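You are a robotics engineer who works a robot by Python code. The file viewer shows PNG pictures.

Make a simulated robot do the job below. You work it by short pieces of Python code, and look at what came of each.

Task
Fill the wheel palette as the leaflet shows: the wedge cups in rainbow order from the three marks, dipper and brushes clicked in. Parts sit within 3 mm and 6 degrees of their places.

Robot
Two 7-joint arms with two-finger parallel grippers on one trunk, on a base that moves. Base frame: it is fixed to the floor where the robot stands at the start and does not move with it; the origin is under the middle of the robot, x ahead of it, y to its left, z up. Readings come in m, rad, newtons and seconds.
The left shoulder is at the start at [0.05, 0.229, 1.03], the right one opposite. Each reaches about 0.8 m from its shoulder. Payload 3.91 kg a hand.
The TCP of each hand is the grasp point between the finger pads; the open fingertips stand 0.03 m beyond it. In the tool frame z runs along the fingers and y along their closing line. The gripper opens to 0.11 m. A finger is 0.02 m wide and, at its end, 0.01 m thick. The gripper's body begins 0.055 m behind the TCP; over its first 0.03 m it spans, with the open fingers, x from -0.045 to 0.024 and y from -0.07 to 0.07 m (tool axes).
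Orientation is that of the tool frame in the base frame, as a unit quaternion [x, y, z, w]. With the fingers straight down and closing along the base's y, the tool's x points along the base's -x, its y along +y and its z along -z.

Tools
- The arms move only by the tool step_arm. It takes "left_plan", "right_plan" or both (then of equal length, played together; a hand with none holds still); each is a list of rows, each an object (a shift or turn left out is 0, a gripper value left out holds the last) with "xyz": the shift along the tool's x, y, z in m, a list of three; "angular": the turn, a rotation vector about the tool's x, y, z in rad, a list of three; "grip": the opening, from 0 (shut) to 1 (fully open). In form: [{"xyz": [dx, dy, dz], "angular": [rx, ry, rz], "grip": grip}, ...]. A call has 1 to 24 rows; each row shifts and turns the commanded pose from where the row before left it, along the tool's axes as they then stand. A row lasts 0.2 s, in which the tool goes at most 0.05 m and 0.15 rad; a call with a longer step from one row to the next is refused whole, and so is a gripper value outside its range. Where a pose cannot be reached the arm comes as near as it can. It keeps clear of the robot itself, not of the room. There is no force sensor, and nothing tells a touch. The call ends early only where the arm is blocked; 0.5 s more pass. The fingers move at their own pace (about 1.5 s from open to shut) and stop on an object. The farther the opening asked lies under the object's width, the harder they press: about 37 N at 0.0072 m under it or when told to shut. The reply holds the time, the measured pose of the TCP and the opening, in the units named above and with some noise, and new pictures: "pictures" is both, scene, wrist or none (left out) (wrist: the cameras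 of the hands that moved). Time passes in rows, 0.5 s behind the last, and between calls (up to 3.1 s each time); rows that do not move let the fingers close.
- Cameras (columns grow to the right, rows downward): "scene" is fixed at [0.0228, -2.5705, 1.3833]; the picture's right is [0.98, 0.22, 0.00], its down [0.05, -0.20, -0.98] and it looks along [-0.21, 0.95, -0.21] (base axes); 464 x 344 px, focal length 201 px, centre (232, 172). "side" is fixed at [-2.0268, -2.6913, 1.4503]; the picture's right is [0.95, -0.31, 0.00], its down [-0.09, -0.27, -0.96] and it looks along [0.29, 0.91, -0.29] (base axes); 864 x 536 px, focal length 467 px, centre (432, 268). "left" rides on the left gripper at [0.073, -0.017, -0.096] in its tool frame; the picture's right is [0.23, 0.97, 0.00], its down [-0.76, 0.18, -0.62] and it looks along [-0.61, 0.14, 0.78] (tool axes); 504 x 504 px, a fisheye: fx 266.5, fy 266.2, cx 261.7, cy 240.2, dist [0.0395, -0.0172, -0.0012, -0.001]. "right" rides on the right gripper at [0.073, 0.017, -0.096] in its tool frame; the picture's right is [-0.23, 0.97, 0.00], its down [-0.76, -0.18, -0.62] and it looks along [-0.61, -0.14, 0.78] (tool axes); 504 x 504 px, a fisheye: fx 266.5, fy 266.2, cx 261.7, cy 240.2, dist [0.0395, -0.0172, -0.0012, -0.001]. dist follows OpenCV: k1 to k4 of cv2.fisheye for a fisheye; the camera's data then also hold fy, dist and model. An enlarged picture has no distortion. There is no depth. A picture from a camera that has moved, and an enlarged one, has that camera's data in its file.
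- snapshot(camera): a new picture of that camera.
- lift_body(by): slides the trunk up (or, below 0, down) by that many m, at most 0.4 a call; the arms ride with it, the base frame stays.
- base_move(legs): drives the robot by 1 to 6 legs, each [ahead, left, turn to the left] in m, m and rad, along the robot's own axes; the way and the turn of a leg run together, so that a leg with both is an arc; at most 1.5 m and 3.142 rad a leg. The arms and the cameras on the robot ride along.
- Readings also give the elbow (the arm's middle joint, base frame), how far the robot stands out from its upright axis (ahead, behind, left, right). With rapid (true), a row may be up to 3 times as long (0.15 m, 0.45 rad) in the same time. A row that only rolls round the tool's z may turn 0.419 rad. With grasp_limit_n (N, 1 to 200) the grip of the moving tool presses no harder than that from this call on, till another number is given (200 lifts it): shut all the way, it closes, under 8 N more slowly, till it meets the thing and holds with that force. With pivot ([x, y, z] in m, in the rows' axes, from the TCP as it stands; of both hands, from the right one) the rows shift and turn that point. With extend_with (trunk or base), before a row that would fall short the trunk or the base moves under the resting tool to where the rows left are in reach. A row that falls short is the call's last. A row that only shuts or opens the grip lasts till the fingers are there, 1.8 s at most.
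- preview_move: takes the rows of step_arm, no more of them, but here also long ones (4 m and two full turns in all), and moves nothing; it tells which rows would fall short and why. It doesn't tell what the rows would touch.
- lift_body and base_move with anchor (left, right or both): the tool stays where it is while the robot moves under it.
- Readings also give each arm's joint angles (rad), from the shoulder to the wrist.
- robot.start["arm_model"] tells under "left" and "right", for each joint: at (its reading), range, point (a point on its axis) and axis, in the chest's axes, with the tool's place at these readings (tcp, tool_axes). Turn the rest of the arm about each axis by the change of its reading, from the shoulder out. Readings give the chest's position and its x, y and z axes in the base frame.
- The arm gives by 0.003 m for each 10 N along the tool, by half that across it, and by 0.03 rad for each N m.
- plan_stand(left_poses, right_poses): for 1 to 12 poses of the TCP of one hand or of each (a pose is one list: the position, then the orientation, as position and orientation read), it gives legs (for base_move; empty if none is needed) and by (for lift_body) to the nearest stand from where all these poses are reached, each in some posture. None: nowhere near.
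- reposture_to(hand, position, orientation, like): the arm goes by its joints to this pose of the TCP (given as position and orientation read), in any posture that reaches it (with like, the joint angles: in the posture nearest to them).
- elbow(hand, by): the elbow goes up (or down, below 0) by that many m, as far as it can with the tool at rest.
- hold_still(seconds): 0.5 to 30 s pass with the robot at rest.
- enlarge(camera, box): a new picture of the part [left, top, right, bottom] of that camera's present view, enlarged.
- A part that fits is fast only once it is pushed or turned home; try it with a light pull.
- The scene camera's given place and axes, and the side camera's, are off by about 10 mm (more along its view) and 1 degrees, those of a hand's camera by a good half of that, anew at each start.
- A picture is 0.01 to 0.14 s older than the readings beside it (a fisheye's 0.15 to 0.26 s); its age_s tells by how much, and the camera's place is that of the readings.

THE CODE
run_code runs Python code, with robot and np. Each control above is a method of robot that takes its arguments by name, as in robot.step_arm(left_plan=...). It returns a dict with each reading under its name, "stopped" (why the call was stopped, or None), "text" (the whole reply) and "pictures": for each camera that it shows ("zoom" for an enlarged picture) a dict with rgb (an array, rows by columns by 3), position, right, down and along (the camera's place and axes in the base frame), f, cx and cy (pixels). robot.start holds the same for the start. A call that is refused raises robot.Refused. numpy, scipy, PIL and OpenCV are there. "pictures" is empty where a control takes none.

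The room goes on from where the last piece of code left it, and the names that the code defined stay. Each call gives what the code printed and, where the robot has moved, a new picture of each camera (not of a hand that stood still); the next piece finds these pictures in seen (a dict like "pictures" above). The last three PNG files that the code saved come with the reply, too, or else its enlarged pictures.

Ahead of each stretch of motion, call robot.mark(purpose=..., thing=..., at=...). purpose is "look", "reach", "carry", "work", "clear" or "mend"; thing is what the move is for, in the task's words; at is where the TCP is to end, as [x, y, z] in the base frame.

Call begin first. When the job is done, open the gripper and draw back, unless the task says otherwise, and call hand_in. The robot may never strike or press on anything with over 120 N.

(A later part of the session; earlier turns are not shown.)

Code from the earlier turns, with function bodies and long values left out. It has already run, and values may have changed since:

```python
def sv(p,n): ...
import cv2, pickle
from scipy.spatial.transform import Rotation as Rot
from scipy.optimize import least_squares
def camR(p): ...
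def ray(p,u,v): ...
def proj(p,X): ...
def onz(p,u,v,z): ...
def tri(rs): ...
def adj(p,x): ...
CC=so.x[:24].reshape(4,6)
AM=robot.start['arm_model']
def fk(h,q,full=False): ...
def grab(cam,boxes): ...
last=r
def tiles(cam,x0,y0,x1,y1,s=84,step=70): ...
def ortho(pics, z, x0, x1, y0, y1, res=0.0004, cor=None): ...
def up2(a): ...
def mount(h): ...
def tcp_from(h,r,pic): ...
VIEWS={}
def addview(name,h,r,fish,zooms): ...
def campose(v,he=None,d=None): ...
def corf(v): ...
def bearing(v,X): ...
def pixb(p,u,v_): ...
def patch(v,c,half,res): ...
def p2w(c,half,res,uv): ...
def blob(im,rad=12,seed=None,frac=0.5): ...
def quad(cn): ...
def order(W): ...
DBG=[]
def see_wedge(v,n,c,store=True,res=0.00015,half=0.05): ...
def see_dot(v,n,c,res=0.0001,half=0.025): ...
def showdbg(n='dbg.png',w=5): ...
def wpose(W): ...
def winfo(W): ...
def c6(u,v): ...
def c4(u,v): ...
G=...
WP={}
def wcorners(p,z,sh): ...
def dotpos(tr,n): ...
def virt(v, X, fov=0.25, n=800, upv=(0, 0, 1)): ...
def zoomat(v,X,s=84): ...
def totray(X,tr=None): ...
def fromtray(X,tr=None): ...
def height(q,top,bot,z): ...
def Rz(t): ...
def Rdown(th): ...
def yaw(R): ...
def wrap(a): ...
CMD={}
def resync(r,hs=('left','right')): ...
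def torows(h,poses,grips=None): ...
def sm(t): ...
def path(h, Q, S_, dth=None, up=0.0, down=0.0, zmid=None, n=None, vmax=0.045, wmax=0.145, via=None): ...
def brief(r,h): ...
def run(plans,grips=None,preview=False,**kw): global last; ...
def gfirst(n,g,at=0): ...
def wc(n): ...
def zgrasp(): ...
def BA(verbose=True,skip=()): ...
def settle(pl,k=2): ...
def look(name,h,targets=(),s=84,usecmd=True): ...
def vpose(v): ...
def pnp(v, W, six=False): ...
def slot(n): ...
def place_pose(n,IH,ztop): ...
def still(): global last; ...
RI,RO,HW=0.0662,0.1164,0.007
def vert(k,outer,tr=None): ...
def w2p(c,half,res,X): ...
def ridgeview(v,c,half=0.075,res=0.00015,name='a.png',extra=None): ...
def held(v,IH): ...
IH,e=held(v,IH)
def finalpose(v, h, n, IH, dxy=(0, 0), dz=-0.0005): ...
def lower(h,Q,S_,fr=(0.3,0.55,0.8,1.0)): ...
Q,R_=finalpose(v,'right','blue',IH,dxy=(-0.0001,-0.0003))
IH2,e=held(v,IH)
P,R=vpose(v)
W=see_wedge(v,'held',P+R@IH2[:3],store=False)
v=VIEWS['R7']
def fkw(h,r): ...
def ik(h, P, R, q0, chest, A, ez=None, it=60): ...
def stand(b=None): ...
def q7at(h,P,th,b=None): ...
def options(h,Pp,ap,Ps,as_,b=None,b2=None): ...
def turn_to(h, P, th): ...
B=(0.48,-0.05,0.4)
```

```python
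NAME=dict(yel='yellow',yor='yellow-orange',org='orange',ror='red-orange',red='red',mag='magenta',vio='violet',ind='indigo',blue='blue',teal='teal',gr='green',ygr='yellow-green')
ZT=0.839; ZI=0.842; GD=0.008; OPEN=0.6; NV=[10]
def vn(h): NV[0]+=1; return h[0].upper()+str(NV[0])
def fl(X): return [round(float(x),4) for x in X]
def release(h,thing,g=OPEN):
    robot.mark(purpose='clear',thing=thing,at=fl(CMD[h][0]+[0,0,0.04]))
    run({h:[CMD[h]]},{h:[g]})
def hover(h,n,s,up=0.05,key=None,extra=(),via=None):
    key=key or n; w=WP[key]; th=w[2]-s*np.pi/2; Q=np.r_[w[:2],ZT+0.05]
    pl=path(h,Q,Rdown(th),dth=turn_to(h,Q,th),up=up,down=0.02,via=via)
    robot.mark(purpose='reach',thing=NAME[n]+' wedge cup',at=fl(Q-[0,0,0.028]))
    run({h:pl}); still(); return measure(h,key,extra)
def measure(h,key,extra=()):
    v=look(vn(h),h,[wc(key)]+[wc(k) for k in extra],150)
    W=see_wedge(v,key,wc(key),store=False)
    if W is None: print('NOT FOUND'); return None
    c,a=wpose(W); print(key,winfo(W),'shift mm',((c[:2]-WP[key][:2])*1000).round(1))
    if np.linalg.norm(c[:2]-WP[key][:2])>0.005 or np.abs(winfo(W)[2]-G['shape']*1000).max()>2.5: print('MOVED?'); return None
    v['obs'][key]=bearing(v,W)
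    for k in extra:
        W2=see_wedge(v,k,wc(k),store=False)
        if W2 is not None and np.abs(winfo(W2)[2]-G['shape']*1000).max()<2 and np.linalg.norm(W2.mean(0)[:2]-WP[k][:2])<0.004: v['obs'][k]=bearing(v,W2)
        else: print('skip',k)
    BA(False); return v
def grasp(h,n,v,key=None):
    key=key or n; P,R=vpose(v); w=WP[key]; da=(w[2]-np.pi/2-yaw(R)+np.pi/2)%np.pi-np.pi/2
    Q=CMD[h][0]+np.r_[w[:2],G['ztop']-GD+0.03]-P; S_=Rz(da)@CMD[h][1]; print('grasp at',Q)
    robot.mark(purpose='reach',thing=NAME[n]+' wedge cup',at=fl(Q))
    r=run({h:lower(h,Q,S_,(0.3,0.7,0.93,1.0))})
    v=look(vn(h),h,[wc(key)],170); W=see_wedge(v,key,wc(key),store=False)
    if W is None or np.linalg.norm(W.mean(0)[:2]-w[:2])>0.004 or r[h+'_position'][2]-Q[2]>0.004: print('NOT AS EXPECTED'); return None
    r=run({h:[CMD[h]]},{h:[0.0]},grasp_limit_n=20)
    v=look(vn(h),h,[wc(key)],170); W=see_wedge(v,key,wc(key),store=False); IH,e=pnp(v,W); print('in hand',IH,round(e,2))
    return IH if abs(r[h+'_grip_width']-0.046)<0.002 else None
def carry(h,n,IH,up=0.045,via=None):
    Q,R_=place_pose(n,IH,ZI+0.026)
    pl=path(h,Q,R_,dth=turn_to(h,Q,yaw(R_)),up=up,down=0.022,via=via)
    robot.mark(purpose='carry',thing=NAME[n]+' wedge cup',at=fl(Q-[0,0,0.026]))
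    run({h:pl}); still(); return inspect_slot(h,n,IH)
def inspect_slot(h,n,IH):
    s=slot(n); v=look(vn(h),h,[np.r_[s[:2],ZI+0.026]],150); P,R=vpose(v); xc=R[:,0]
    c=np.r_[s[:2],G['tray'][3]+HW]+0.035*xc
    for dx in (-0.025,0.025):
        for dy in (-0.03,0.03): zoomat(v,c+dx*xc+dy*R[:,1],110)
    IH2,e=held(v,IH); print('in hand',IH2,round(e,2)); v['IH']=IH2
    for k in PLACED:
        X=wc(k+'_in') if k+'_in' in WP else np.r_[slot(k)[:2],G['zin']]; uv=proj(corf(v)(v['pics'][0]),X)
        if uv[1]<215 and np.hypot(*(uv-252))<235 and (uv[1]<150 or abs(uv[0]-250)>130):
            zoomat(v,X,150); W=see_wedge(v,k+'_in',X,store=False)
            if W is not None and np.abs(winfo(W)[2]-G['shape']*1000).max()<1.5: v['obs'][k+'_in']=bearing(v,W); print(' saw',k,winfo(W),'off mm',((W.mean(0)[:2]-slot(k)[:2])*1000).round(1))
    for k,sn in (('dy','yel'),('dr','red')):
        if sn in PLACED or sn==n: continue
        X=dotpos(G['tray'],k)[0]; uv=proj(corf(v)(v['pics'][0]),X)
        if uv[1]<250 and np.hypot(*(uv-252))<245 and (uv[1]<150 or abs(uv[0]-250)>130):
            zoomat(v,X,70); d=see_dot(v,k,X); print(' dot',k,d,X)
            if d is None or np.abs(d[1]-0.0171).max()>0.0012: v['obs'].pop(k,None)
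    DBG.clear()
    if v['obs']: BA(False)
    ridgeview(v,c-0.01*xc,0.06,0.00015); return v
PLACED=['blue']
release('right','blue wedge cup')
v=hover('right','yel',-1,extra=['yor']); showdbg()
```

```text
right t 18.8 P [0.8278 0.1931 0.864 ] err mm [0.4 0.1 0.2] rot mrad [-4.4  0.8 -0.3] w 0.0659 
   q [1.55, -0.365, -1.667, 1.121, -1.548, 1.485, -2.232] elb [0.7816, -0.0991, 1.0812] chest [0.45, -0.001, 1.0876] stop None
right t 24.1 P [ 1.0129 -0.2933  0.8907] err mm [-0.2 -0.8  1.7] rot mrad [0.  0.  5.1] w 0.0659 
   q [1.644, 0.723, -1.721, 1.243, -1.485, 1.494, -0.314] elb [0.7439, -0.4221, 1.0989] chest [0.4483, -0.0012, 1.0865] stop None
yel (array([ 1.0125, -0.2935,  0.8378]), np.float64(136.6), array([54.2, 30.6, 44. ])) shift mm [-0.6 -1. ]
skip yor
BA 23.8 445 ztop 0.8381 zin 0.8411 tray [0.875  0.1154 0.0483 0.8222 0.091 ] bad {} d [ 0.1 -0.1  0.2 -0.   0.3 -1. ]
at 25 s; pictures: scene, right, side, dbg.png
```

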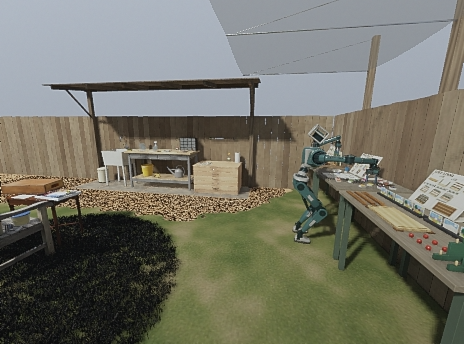

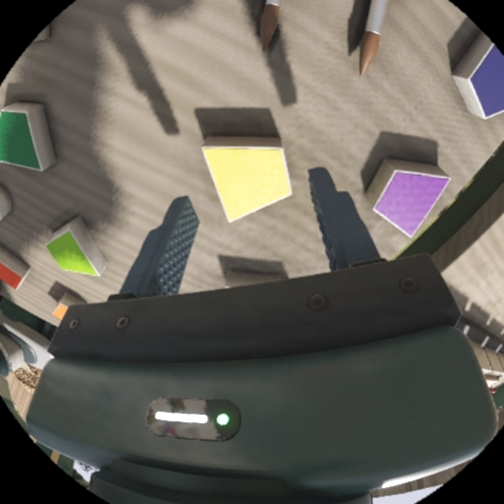

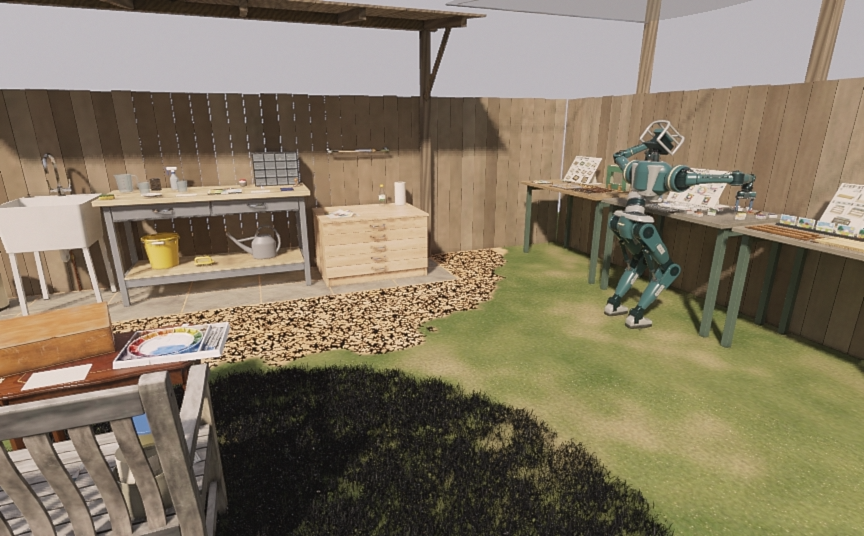

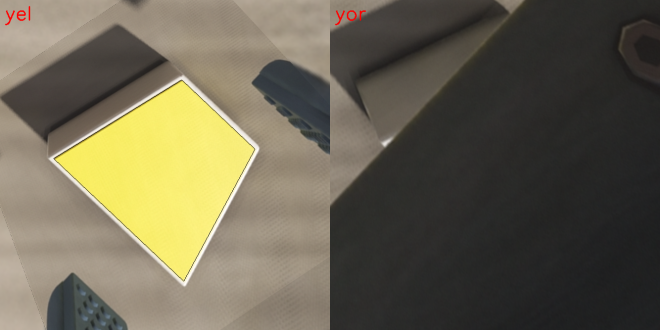

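```python
Xv=onz(corf(v)(v['pics'][0]),410,200,G['ztop']); zoomat(v,Xv,130); print(winfo(see_wedge(v,'vio',Xv))); BA(False)
IH=grasp('right','yel',v); showdbg()
if IH is not None: v=carry('right','yel',IH)
```

```text
(array([ 1.0642, -0.3913,  0.8381]), np.float64(-73.2), array([53.7, 30.3, 43.6]))
BA 24.0 457 ztop 0.8381 zin 0.8411 tray [0.875  0.1154 0.0483 0.8221 0.091 ] bad {} d [ 0.3  0.1  0.2 -0.   0.2 -1.1]
grasp at [ 1.0133 -0.2919  0.8601]
right t 25.6 P [ 1.0135 -0.2923  0.8614] err mm [ 0.2 -0.4  1.3] rot mrad [1.8 0.8 1.2] w 0.0659 
   q [1.592, 0.714, -1.73, 1.23, -1.506, 1.44, -0.316] elb [0.7432, -0.4216, 1.089] chest [0.4484, -0.0012, 1.0865] stop None
right t 26.9 P [ 1.0133 -0.2922  0.8612] err mm [ 0.  -0.3  1.1] rot mrad [1.8 0.8 1.2] w 0.046 
   q [1.592, 0.714, -1.73, 1.232, -1.506, 1.44, -0.314] elb [0.7432, -0.4216, 1.089] chest [0.4484, -0.0012, 1.0865] stop None
in hand [-0.0003  0.0002  0.021   4.7064] 1.09
right t 31.4 P [0.9655 0.1181 0.8886] err mm [-1.  -1.4 -0.4] rot mrad [-1.4 -1.5 -0.6] w 0.046 
   q [1.618, -0.293, -1.737, 0.73, -1.41, 1.485, 2.522] elb [0.7894, -0.1224, 1.0986] chest [0.4492, -0.0013, 1.0909] stop None
in hand [-0.0004  0.0001  0.0213 -1.5755] 0.79
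at 32 s; pictures: scene, right, side, dbg.png, a.png
```

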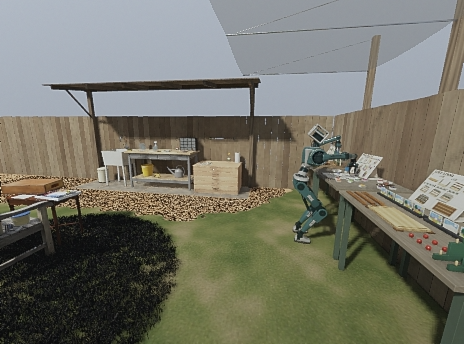

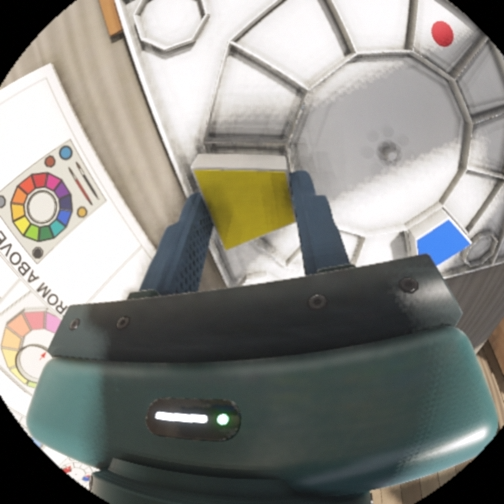

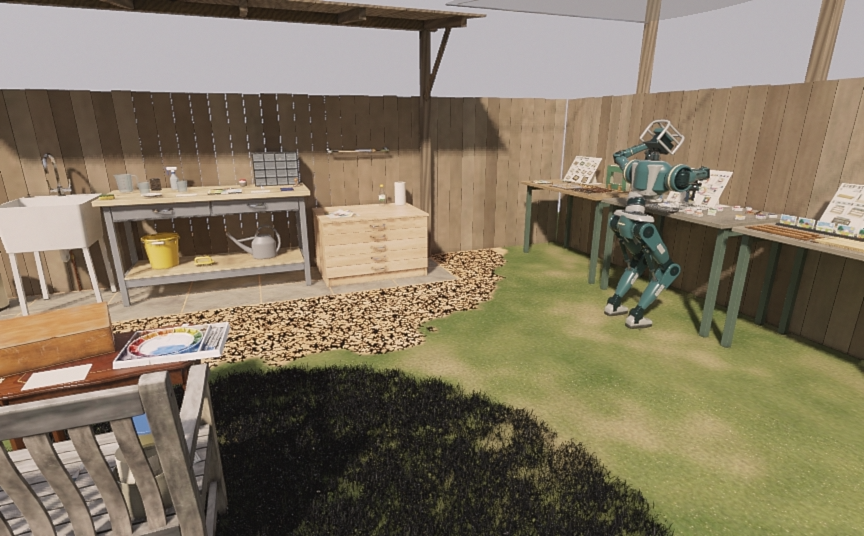

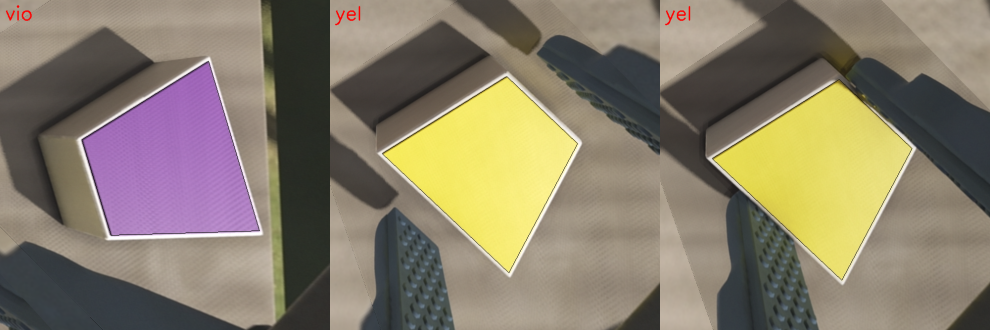

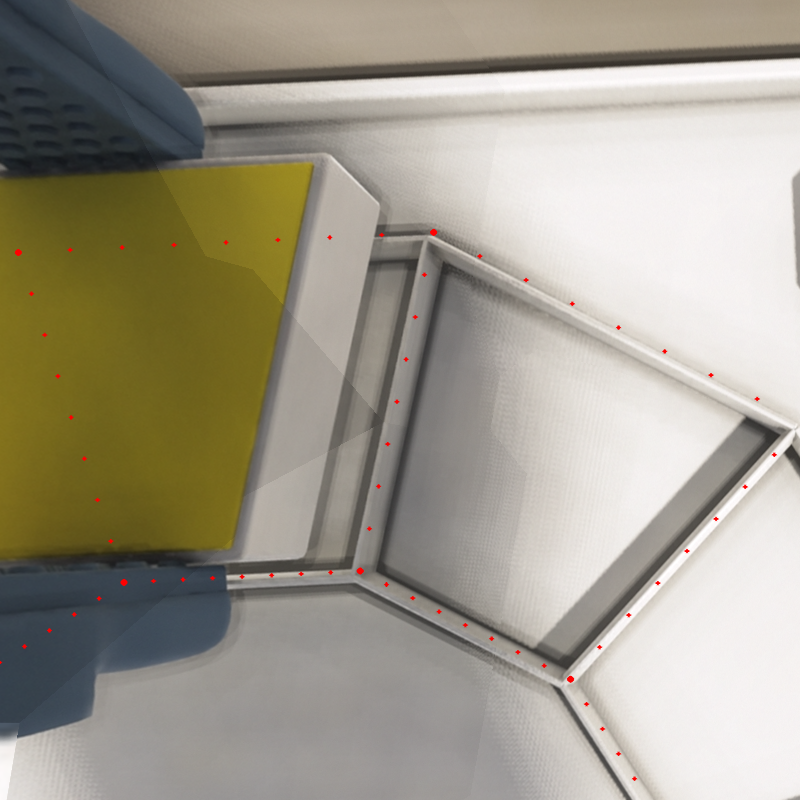

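```python
def seat(h,n,v,px=(0,0)):
    # px: seen minus model in the ridge picture (columns, rows)
    res=v['rv'][2]; IH=v['IH']; Q,R_=finalpose(v,h,n,IH,dxy=(-px[1]*res,-px[0]*res),dz=0.0003)
    robot.mark(purpose='carry',thing=NAME[n]+' wedge cup',at=fl(Q))
    P0=np.array(last[h+'_position']); e0=P0-CMD[h][0]
    r=run({h:lower(h,Q,R_,(0.3,0.58,0.8,0.94,1.0))})
    v2=look(vn(h),h,[np.r_[slot(n)[:2],0.835]],170); IH2,e=held(v2,IH); top=r[h+'_position'][2]-IH2[2]
    print('slip mm',((IH2-IH)[:3]*1000).round(1),'top z %.4f'%top); sv(v2['pics'][1],'b.png')
    ok=top<0.8445 and np.abs(IH2-IH)[:3].max()<0.002
    if ok: PLACED.append(n); release(h,NAME[n]+' wedge cup')
    else: print('NOT SEATED')
    return ok
seat('right','yel',v,(-4.7,3))
print(last['stands out'])
```

```text
step mm [ -0.7   1.5 -25.9] turn deg -0.1
right t 33.2 P [0.9663 0.1199 0.8639] err mm [ 0.5 -1.1  0.8] rot mrad [ 0.   0.  -3.1] w 0.046 
   q [1.574, -0.305, -1.758, 0.709, -1.428, 1.45, 2.522] elb [0.7877, -0.1185, 1.0853] chest [0.449, -0.0015, 1.091] stop None
slip mm [ 0.1  0.2 -0.2] top z 0.8428
right t 33.9 P [0.967  0.1204 0.8613] err mm [ 1.2 -0.6 -1.8] rot mrad [ 0.   0.  -3.1] w 0.0659 
   q [1.573, -0.305, -1.759, 0.709, -1.428, 1.449, 2.522] elb [0.7877, -0.1185, 1.0853] chest [0.4492, -0.0014, 1.0909] stop None
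[0.574, 0.295, 0.574, 0.295]
at 34 s; pictures: scene, right, side, b.png
```

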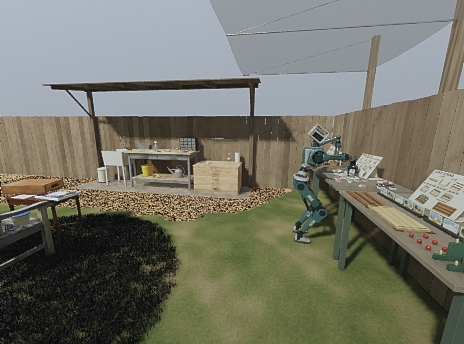

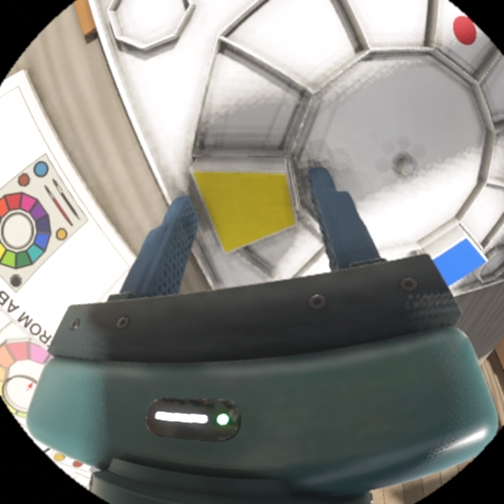

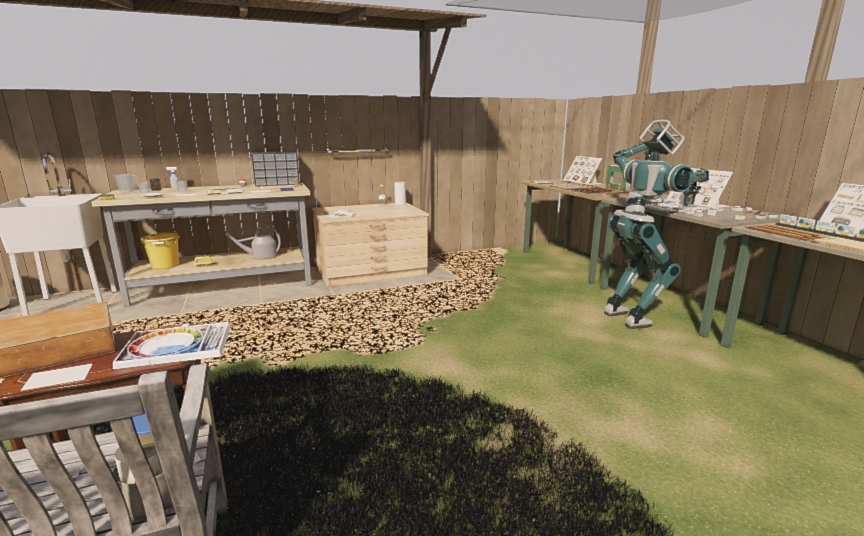

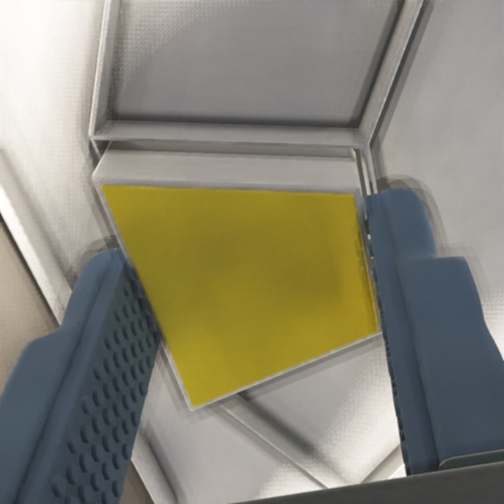

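```python
def leg_to(b):
    ch,A=stand(); h0=np.arctan2(A[1,0],A[0,0]); d=wrap(b[2]-h0); w=A[:2,:2].T@(np.array(b[:2])-ch[:2])
    V=np.eye(2) if abs(d)<1e-4 else np.array([[np.sin(d),-(1-np.cos(d))],[1-np.cos(d),np.sin(d)]])/d
    a=np.linalg.solve(V,w); return [float(a[0]),float(a[1]),float(d)]
def prepose(Q,th,b):
    ch,A=stand(); cb,Ab=stand(b); return ch+A@Ab.T@(np.asarray(Q)-cb),th-b[2]+np.arctan2(A[1,0],A[0,0])
def gobase(b,**kw):
    global last
    last=robot.base_move(legs=[leg_to(b)],**kw)
    for h in ('left','right'):
        CMD[h]=(np.array(last[h+'_position']),Rdown(yaw(Rot.from_quat(last[h+'_orientation']).as_matrix())) if abs(CMD[h][1][2,2])>0.999 else Rot.from_quat(last[h+'_orientation']).as_matrix())
    print('base',last['chest position'],last['robot x, y, heading'],last['stopped'],'R',last['right_position'],'L',last['left_position'])
    if last['stopped']: raise RuntimeError(last['text'])
A_=(0.45,0.0,0.0); B=(0.48,-0.05,0.4)
w=WP['red']; Qh=np.r_[w[:2],0.925]; Qp,tp=prepose(Qh,w[2]+np.pi/2,B); print(Qp,np.degrees(tp),leg_to(B))
pl=path('right',Qp,Rdown(tp),dth=turn_to('right',Qp,tp),up=0.05)
r=run({'right':pl},preview=True)
if 'every row' in r['text']:
    robot.mark(purpose='reach',thing='red wedge cup',at=fl(np.r_[w[:2],0.861]))
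    run({'right':pl}); gobase(B)
```

```text
[ 1.0686 -0.3343  0.925 ] 54.3796098080855 [0.020820810852383118, -0.05406322958403266, 0.40549994454267324]
14 rows every row is in reach
right t 37.2 P [ 1.0689 -0.3358  0.9249] err mm [ 0.3 -1.5 -0.1] rot mrad [ 3.6 -2.6 -0.4] w 0.0659 
   q [1.693, 0.55, -1.78, 0.77, -1.393, 1.543, 2.396] elb [0.7696, -0.378, 1.1197] chest [0.4492, -0.0013, 1.0908] stop None
base [0.474, -0.0431, 1.0893] [0.4748, -0.0439, 0.341] stopped in leg 1: the robot was blocked (the scanner: something stands in the base's way); the commanded pose is now the measured one R [1.1692, -0.1458, 0.9248] L [0.7054, 0.5211, 1.1003]
Traceback (most recent call last):
  File "code34", line 21, in <module>
    run({'right':pl}); gobase(B)
                       ~~~~~~^^^
  File "code34", line 14, in gobase
    if last['stopped']: raise RuntimeError(last['text'])
                        ^^^^^^^^^^^^^^^^^^^^^^^^^^^^^^^^
RuntimeError: time_s: 43.0
left_position: [0.7054, 0.5211, 1.1003]
left_orientation: [-0.171, 0.985, 0.0, 0.0]
left_grip_width: 0.1098
left_joint angles: [2.4, 1.229, -1.986, 1.529, 1.824, -1.953, 0.293]
left_elbow: [0.429, 0.4906, 1.176]
right_position: [1.1692, -0.1458, 0.9248]
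right_orientation: [-0.603, 0.798, 0.0, 0.002]
right_grip_width: 0.0659
right_joint angles: [1.695, 0.552, -1.78, 0.775, -1.395, 1.543, 2.4]
right_elbow: [0.9041, -0.2898, 1.1208]
trunk travel left (down, up): [-0.31, 0.193]
robot x, y, heading: [0.4748, -0.0439, 0.341]
stands out: [0.68, 0.295, 0.574, 0.437]
chest position: [0.474, -0.0431, 1.0893]
chest axes: [[0.9419, 0.3359, 0.0], [-0.3359, 0.9419, 0.0], [0.0, 0.0, 1.0]]
stopped in leg 1: the robot was blocked (the scanner: something stands in the base's way); the commanded pose is now the measured one
at 43 s; pictures: scene, right, left, side
```

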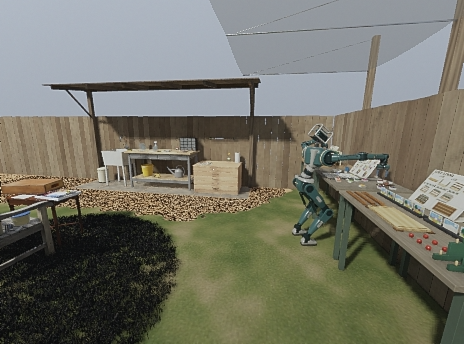

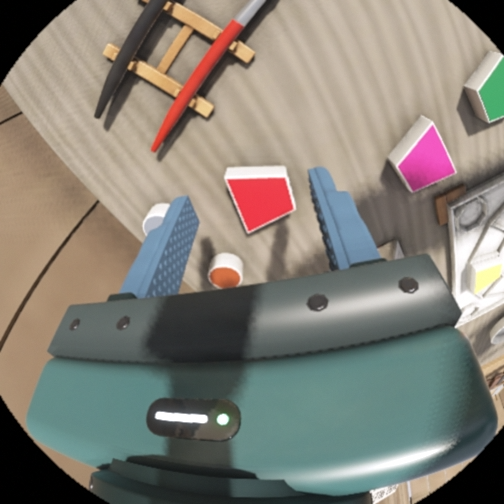

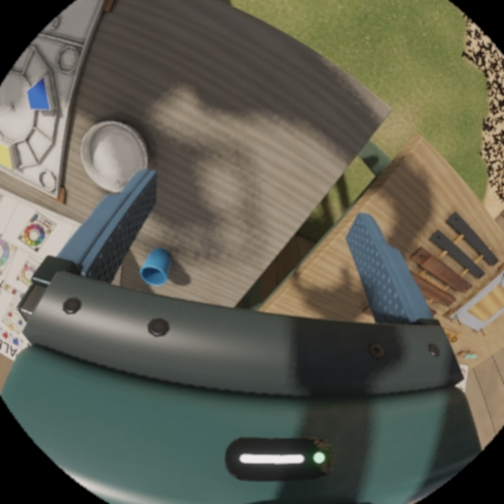

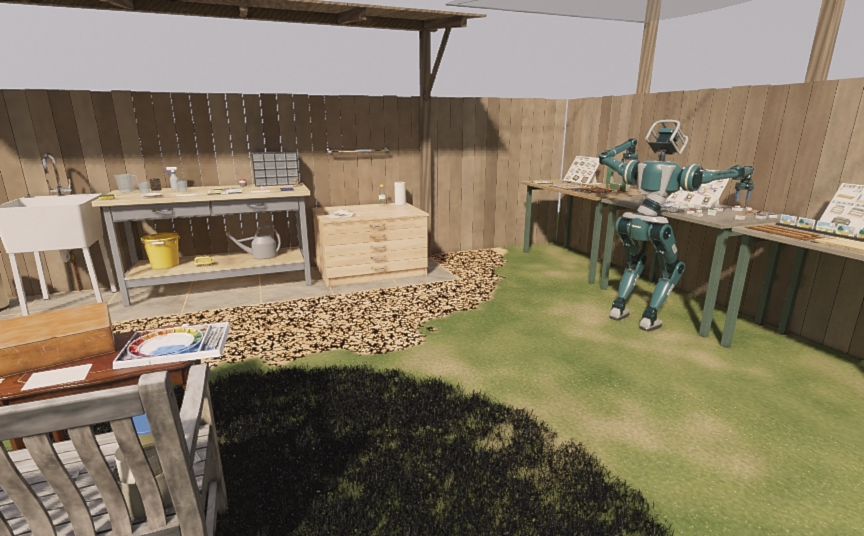

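```python
z=robot.enlarge(camera='side',box=[580,170,780,345])['pictures']['zoom']; sv(z,'a.png')
z=robot.enlarge(camera='scene',box=[280,150,370,270])['pictures']['zoom']; sv(cv2.resize(z['rgb'],None,fx=2.5,fy=2.5,interpolation=cv2.INTER_CUBIC),'b.png')
z5=robot.enlarge(camera='scene',box=[290,160,345,200])['pictures']['zoom']; sv(cv2.resize(z5['rgb'],None,fx=2.5,fy=2.5,interpolation=cv2.INTER_CUBIC),'c.png')
```

```text
at 43 s; pictures: a.png, b.png, c.png
```

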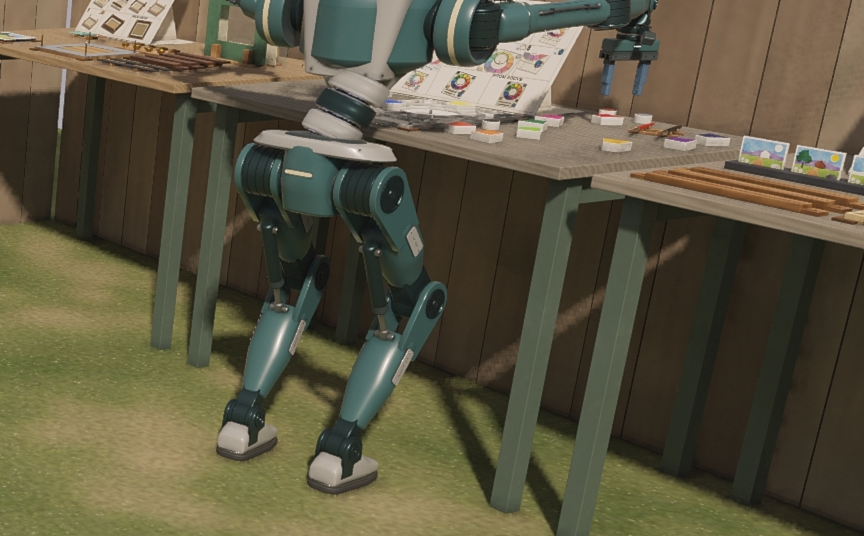

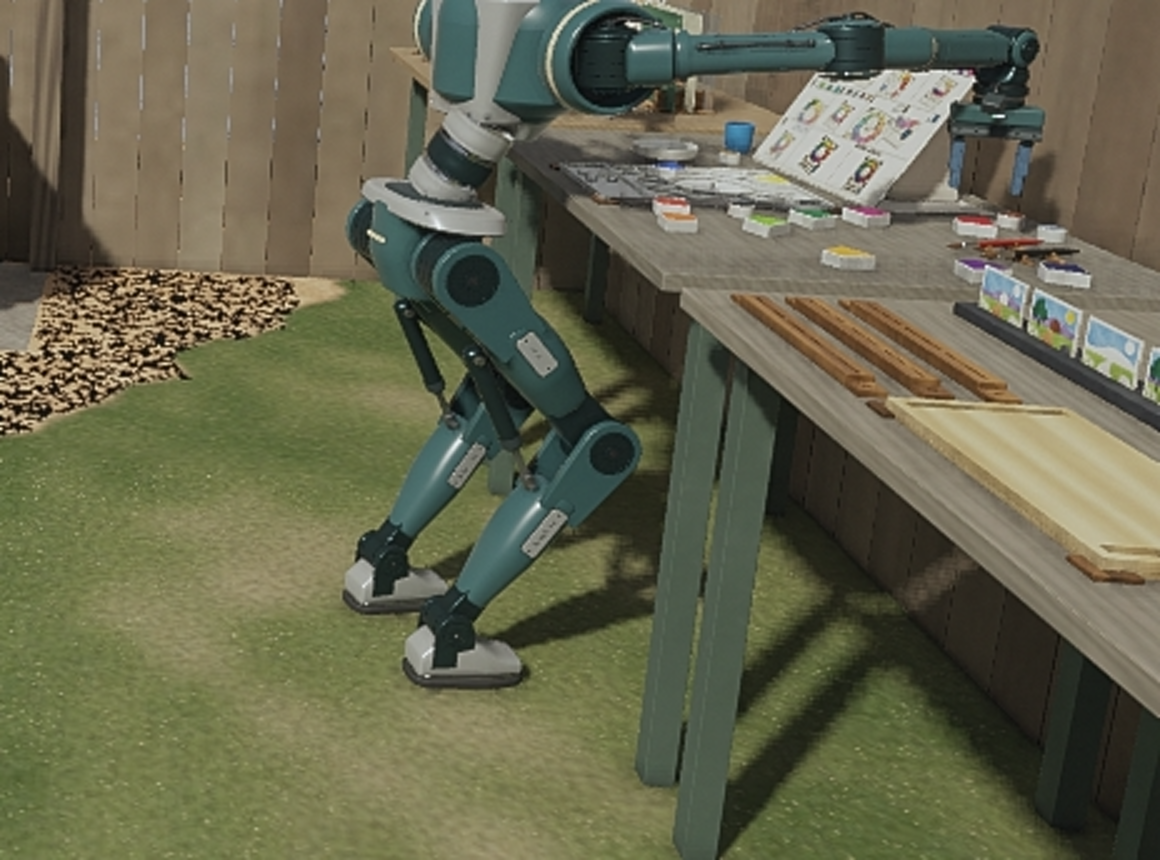

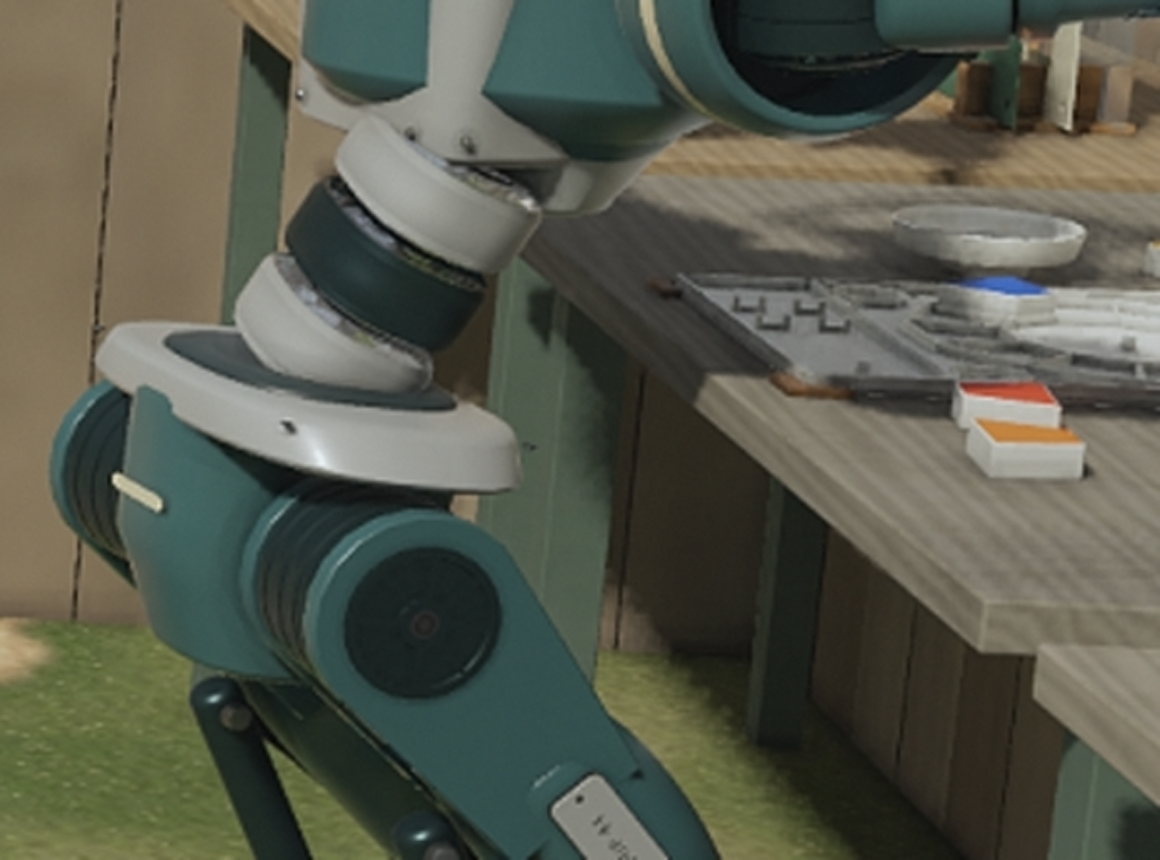

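```python
z=robot.enlarge(camera='side',box=[580,170,780,345])['pictures']['zoom']; z2=robot.enlarge(camera='scene',box=[280,150,370,270])['pictures']['zoom']
print('leg',onz(adj(z,CC[0]),506,508,0),onz(adj(z2,CC[1]),657/2.5,778/2.5,0),tri([ray(adj(z,CC[0]),506,508),ray(adj(z2,CC[1]),657/2.5,778/2.5)]),'left leg',onz(adj(z,CC[0]),199,362,0))
v=measure('right','red',extra=['mag']); VB=v; print([k for k in VIEWS if VIEWS[k] is v]); DBG.clear()
v['pics']+=tiles('right',70,0,290,290,s=100,step=75)
sv(ortho(v['pics'],0.838,1.05,1.33,-0.36,0.0,0.0003,corf(v)),'a.png')
```

```text
leg [ 0.7262 -0.4137  0.    ] [ 0.7238 -0.4     0.    ] (array([ 0.7186, -0.418 ,  0.0071]), [0.0037, 0.0037]) left leg [0.6908 0.6449 0.    ]
red (array([ 1.1805, -0.1108,  0.8381]), np.float64(-12.2), array([53.3, 30.1, 43.2])) shift mm [0.1 0.8]
BA 24.4 487 ztop 0.8383 zin 0.8413 tray [0.8748 0.1155 0.049  0.8225 0.091 ] bad {} d [-0.   0.1 -0.1 -0.  -0.3  0.1]
['R16']
at 43 s; pictures: a.png
```

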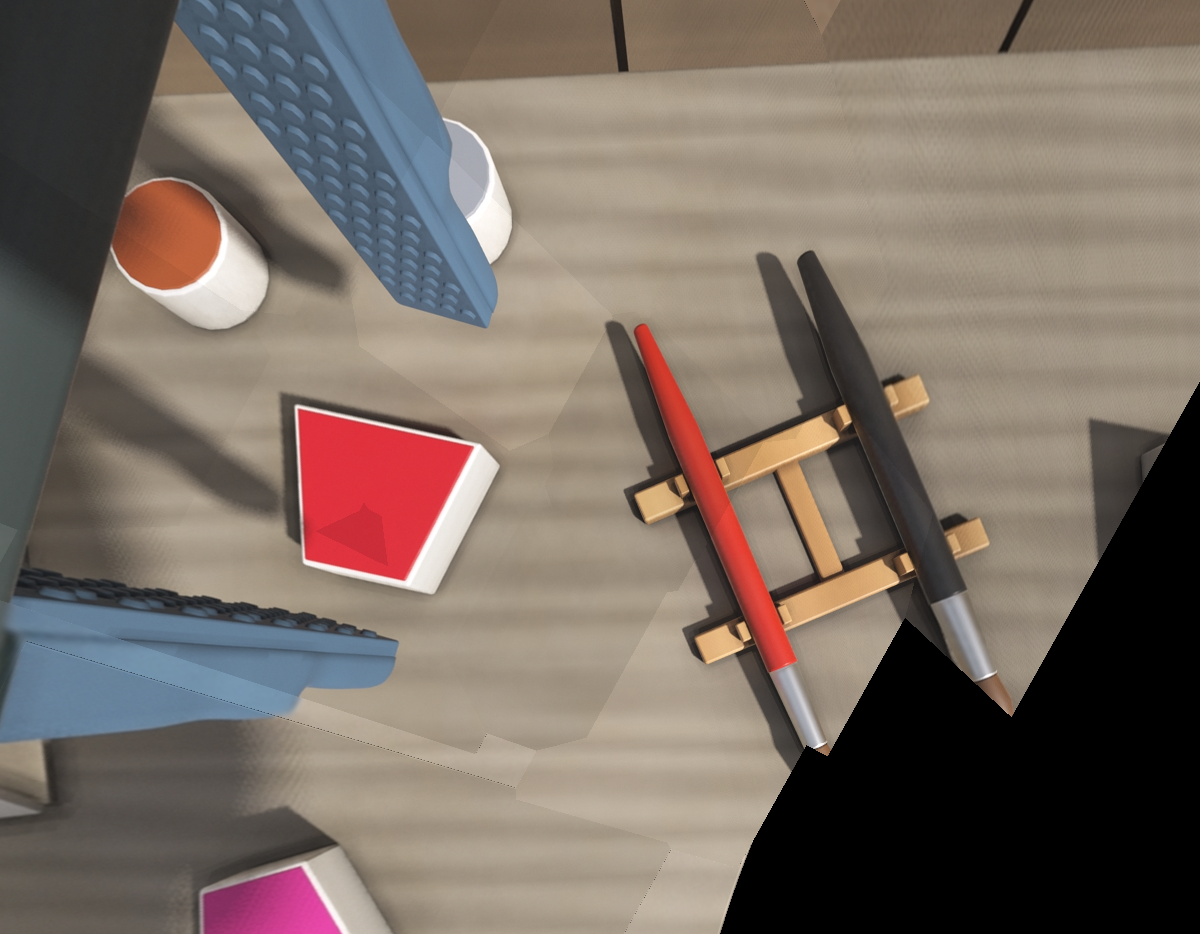

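```python
def grasp(h,n,v,key=None,arc=False):
    key=key or n; P,R=vpose(v); w=WP[key]; da=(w[2]-np.pi/2-yaw(R)+np.pi/2)%np.pi-np.pi/2
    Q=CMD[h][0]+np.r_[w[:2],G['ztop']-GD+0.03]-P; S_=Rz(da)@CMD[h][1]; print('grasp at',Q)
    if arc:
        pl=path(h,Q+[0,0,0.026],S_,vmax=0.028)[:]; pl+=[(Q+[0,0,z],S_) for z in (0.016,0.007,0.002,0)]
        r=run({h:pl},preview=True)
        if 'every row' not in r['text']: return None
    else: pl=lower(h,Q,S_,(0.3,0.7,0.93,1.0))
    robot.mark(purpose='reach',thing=NAME[n]+' wedge cup',at=fl(Q))
    r=run({h:pl})
    v=look(vn(h),h,[wc(key)],170); W=see_wedge(v,key,wc(key),store=False)
    if W is None or np.linalg.norm(W.mean(0)[:2]-w[:2])>0.004 or r[h+'_position'][2]-Q[2]>0.004: print('NOT AS EXPECTED'); return None
    r=run({h:[CMD[h]]},{h:[0.0]},grasp_limit_n=20)
    v=look(vn(h),h,[wc(key)],170); W=see_wedge(v,key,wc(key),store=False); IH,e=pnp(v,W); print('in hand',IH,round(e,2))
    return IH if abs(r[h+'_grip_width']-0.046)<0.002 else None
IH=grasp('right','red',VB,arc=True); DBG.clear()
if IH is not None:
    Q,R_=place_pose('red',IH,ZI+0.026); pl=path('right',Q,R_,dth=turn_to('right',Q,yaw(R_)),up=0.045,down=0.022,via=[[1.02,-0.085,0.91]])
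    print(np.array([np.r_[p,np.degrees(yaw(R))] for p,R in pl]))
    r=run({'right':pl},preview=True)
```

```text
grasp at [ 1.1801 -0.1104  0.8599]
7 rows every row is in reach
right t 44.8 P [ 1.1808 -0.1116  0.8603] err mm [ 0.7 -1.2  0.4] rot mrad [ 1.3 -1.6 -1.6] w 0.0659 
   q [1.559, 0.38, -1.773, 0.536, -1.396, 1.454, 2.276] elb [0.9075, -0.2367, 1.0813] chest [0.474, -0.0431, 1.0893] stop None
right t 45.9 P [ 1.1808 -0.1115  0.8603] err mm [ 0.7 -1.1  0.4] rot mrad [ 2.8 -0.3 -1.6] w 0.0462 
   q [1.559, 0.38, -1.773, 0.536, -1.396, 1.454, 2.276] elb [0.9075, -0.2367, 1.0813] chest [0.474, -0.0431, 1.0893] stop None
in hand [ 0.0002  0.0005  0.0219 -1.565 ] 0.96
[[   1.1801   -0.1104    0.8837   77.7521]
 [   1.1707   -0.1089    0.9045   84.0879]
 [   1.1588   -0.107     0.9055   92.1082]
 [   1.1468   -0.1051    0.9059  100.1284]
 [   1.1349   -0.1032    0.9063  108.1486]
 [   1.123    -0.1013    0.9067  116.1689]
 [   1.1111   -0.0995    0.9071  124.1891]
 [   1.0991   -0.0976    0.9075  132.2094]
 [   1.0872   -0.0957    0.9078  140.2296]
 [   1.0753   -0.0938    0.9082  148.2499]
 [   1.0634   -0.0919    0.9086  156.2701]
 [   1.0514   -0.09      0.909   164.2904]
 [   1.0395   -0.0881    0.9094  172.3106]
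 [   1.0277   -0.0858    0.9097 -179.6691]
 [   1.0166   -0.0819    0.91   -171.6489]
 [   1.0061   -0.0762    0.9101 -163.6286]
 [   0.9959   -0.0697    0.9102 -155.6084]
 [   0.9857   -0.0632    0.9103 -147.5881]
 [   0.9755   -0.0567    0.9104 -139.5679]
 [   0.9653   -0.0502    0.9106 -131.5477]
 [   0.9551   -0.0438    0.9107 -123.5274]
 [   0.9449   -0.0373    0.9108 -115.5072]
 [   0.9347   -0.0308    0.9109 -107.4869]
 [   0.9245   -0.0243    0.911   -99.4667]
 [   0.9143   -0.0179    0.9111  -91.4464]
 [   0.9041   -0.0114    0.9112  -83.4262]
 [   0.8939   -0.0049    0.9113  -75.4059]
 [   0.8837    0.0016    0.9114  -67.3857]
 [   0.8735    0.0081    0.9115  -59.3654]
 [   0.8633    0.0145    0.9116  -51.3452]
 [   0.8531    0.021     0.9117  -43.3249]
 [   0.8429    0.0275    0.9115  -35.3047]
 [   0.8347    0.0327    0.9056  -28.8885]
 [   0.833     0.0338    0.8899  -27.5252]]
34 rows every row is in reach
at 46 s; pictures: scene, right, side, 233_zoom.png, 236_zoom.png
```

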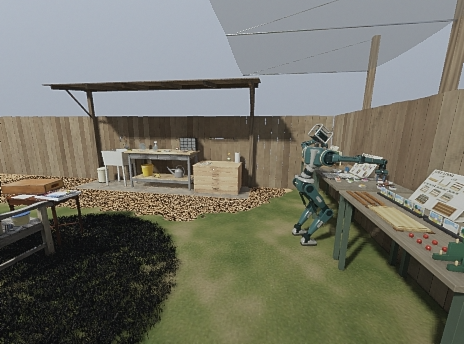

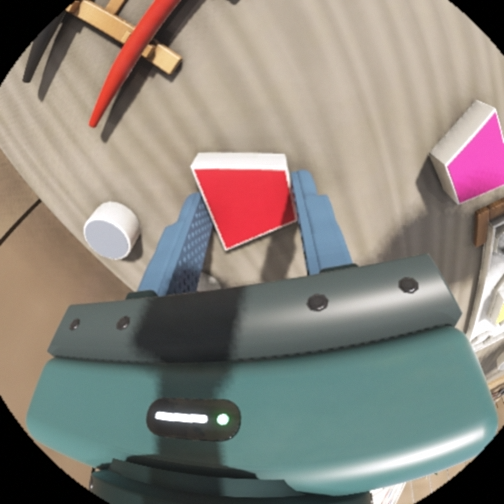

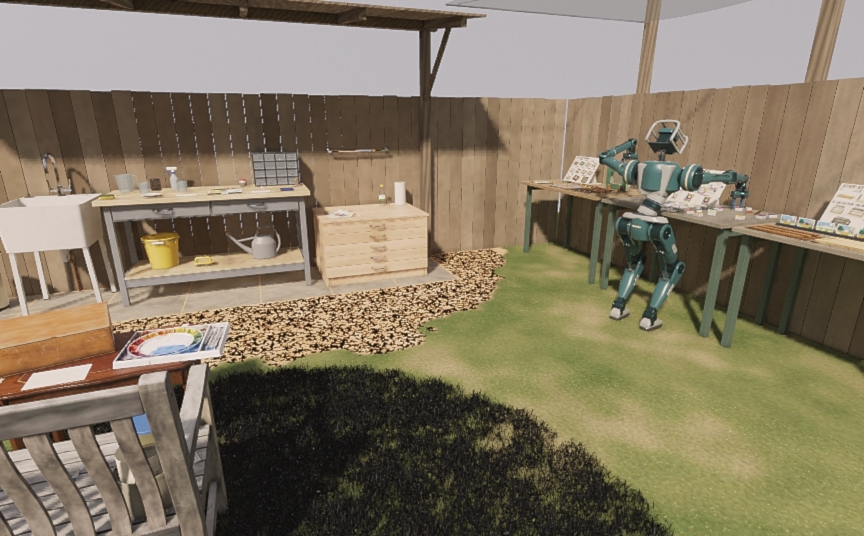

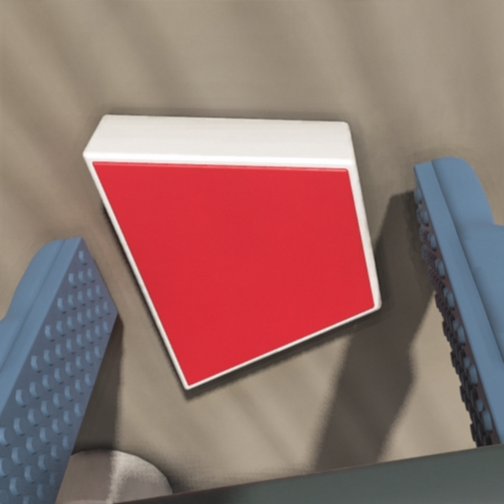

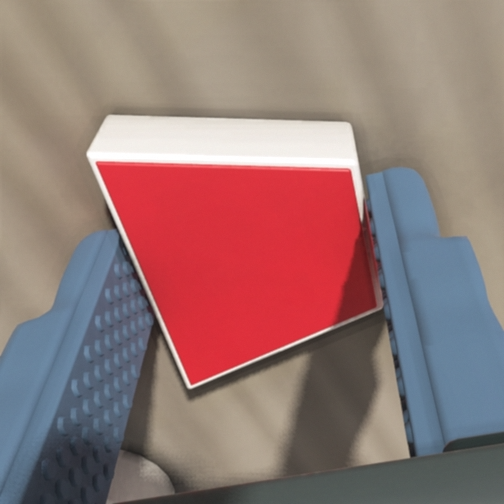

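```python
def see_pan(v,n,c,res=0.00012,half=0.035,mode='chroma'):
    im=patch(v,c,half,res)
    if mode=='chroma': cn=blob(im,10)
    else:
        g=cv2.GaussianBlur(im.astype(np.float32),(0,0),1.2); k=g.shape[0]//2; c0=np.median(g[k-10:k+10,k-10:k+10].reshape(-1,3),0).mean()
        g=g.mean(-1); ang=np.linspace(0,2*np.pi,120,endpoint=False); rr=np.arange(0.009/res,0.024/res,0.5); pts=[]
        for a in ang:
            pr_=cv2.remap(g,(k+rr*np.cos(a)).astype(np.float32)[None],(k+rr*np.sin(a)).astype(np.float32)[None],cv2.INTER_LINEAR)[0]; d=np.gradient(pr_); i=np.argmax(d); pts.append([k+rr[i]*np.cos(a),k+rr[i]*np.sin(a)])
        cn=np.array(pts)
    if cn is None: return None
    f=lambda x:np.hypot(cn[:,0]-x[0],cn[:,1]-x[1])-x[2]
    so=least_squares(f,[*cn.mean(0),0.016/res],loss='cauchy',f_scale=1.5); x=so.x
    d=im.copy(); cv2.circle(d,(int(x[0]),int(x[1])),int(x[2]),(0,255,0),1); DBG.append(cv2.resize(d,(330,330),interpolation=cv2.INTER_AREA))
    return p2w(c,half,res,x[:2]),2*x[2]*res,float(np.median(np.abs(so.fun)))
v=[x for x in VIEWS.values()][-1]; Xg=np.array([1.279,-0.132,0.8383]); zoomat(v,Xg,100)
PAN={}
PAN['grey']=see_pan(v,'grey',Xg,mode='edge'); PAN['sienna']=see_pan(VB,'sienna',np.array([1.26,-0.05,0.8383])); PAN['blk']=see_pan(VIEWS['R1'],'blk',np.array([0.858,-0.081,0.8383]),mode='edge'); PAN['ochre']=see_pan(VIEWS['L2'],'ochre',np.array([0.98,0.381,0.8383]))
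print(PAN); showdbg()
v=carry('right','red',IH,via=[[1.02,-0.085,0.91]])
```

```text
{'grey': (array([ 1.2774, -0.1302,  0.8383]), np.float64(0.032906067156466746), 0.4594195361450346), 'sienna': (array([ 1.2595, -0.05  ,  0.8383]), np.float64(0.0323563509392739), 0.5457793278058887), 'blk': (array([ 0.8605, -0.0795,  0.8383]), np.float64(0.03267987061606308), 0.38260062256416916), 'ochre': (array([0.9815, 0.3797, 0.8383]), np.float64(0.032406797080860875), 0.40200236791457655)}
right t 53.5 P [0.8341 0.0315 0.8897] err mm [ 1.1 -2.3 -0.2] rot mrad [6.3 0.5 2.1] w 0.0463 
   q [1.648, 0.459, -1.682, 2.009, -1.545, 1.464, -0.773] elb [0.9075, -0.2604, 1.1088] chest [0.4732, -0.043, 1.0896] stop None
in hand [ 0.0004 -0.      0.0219 -1.5688] 1.16
at 54 s; pictures: scene, right, side, dbg.png, a.png
```

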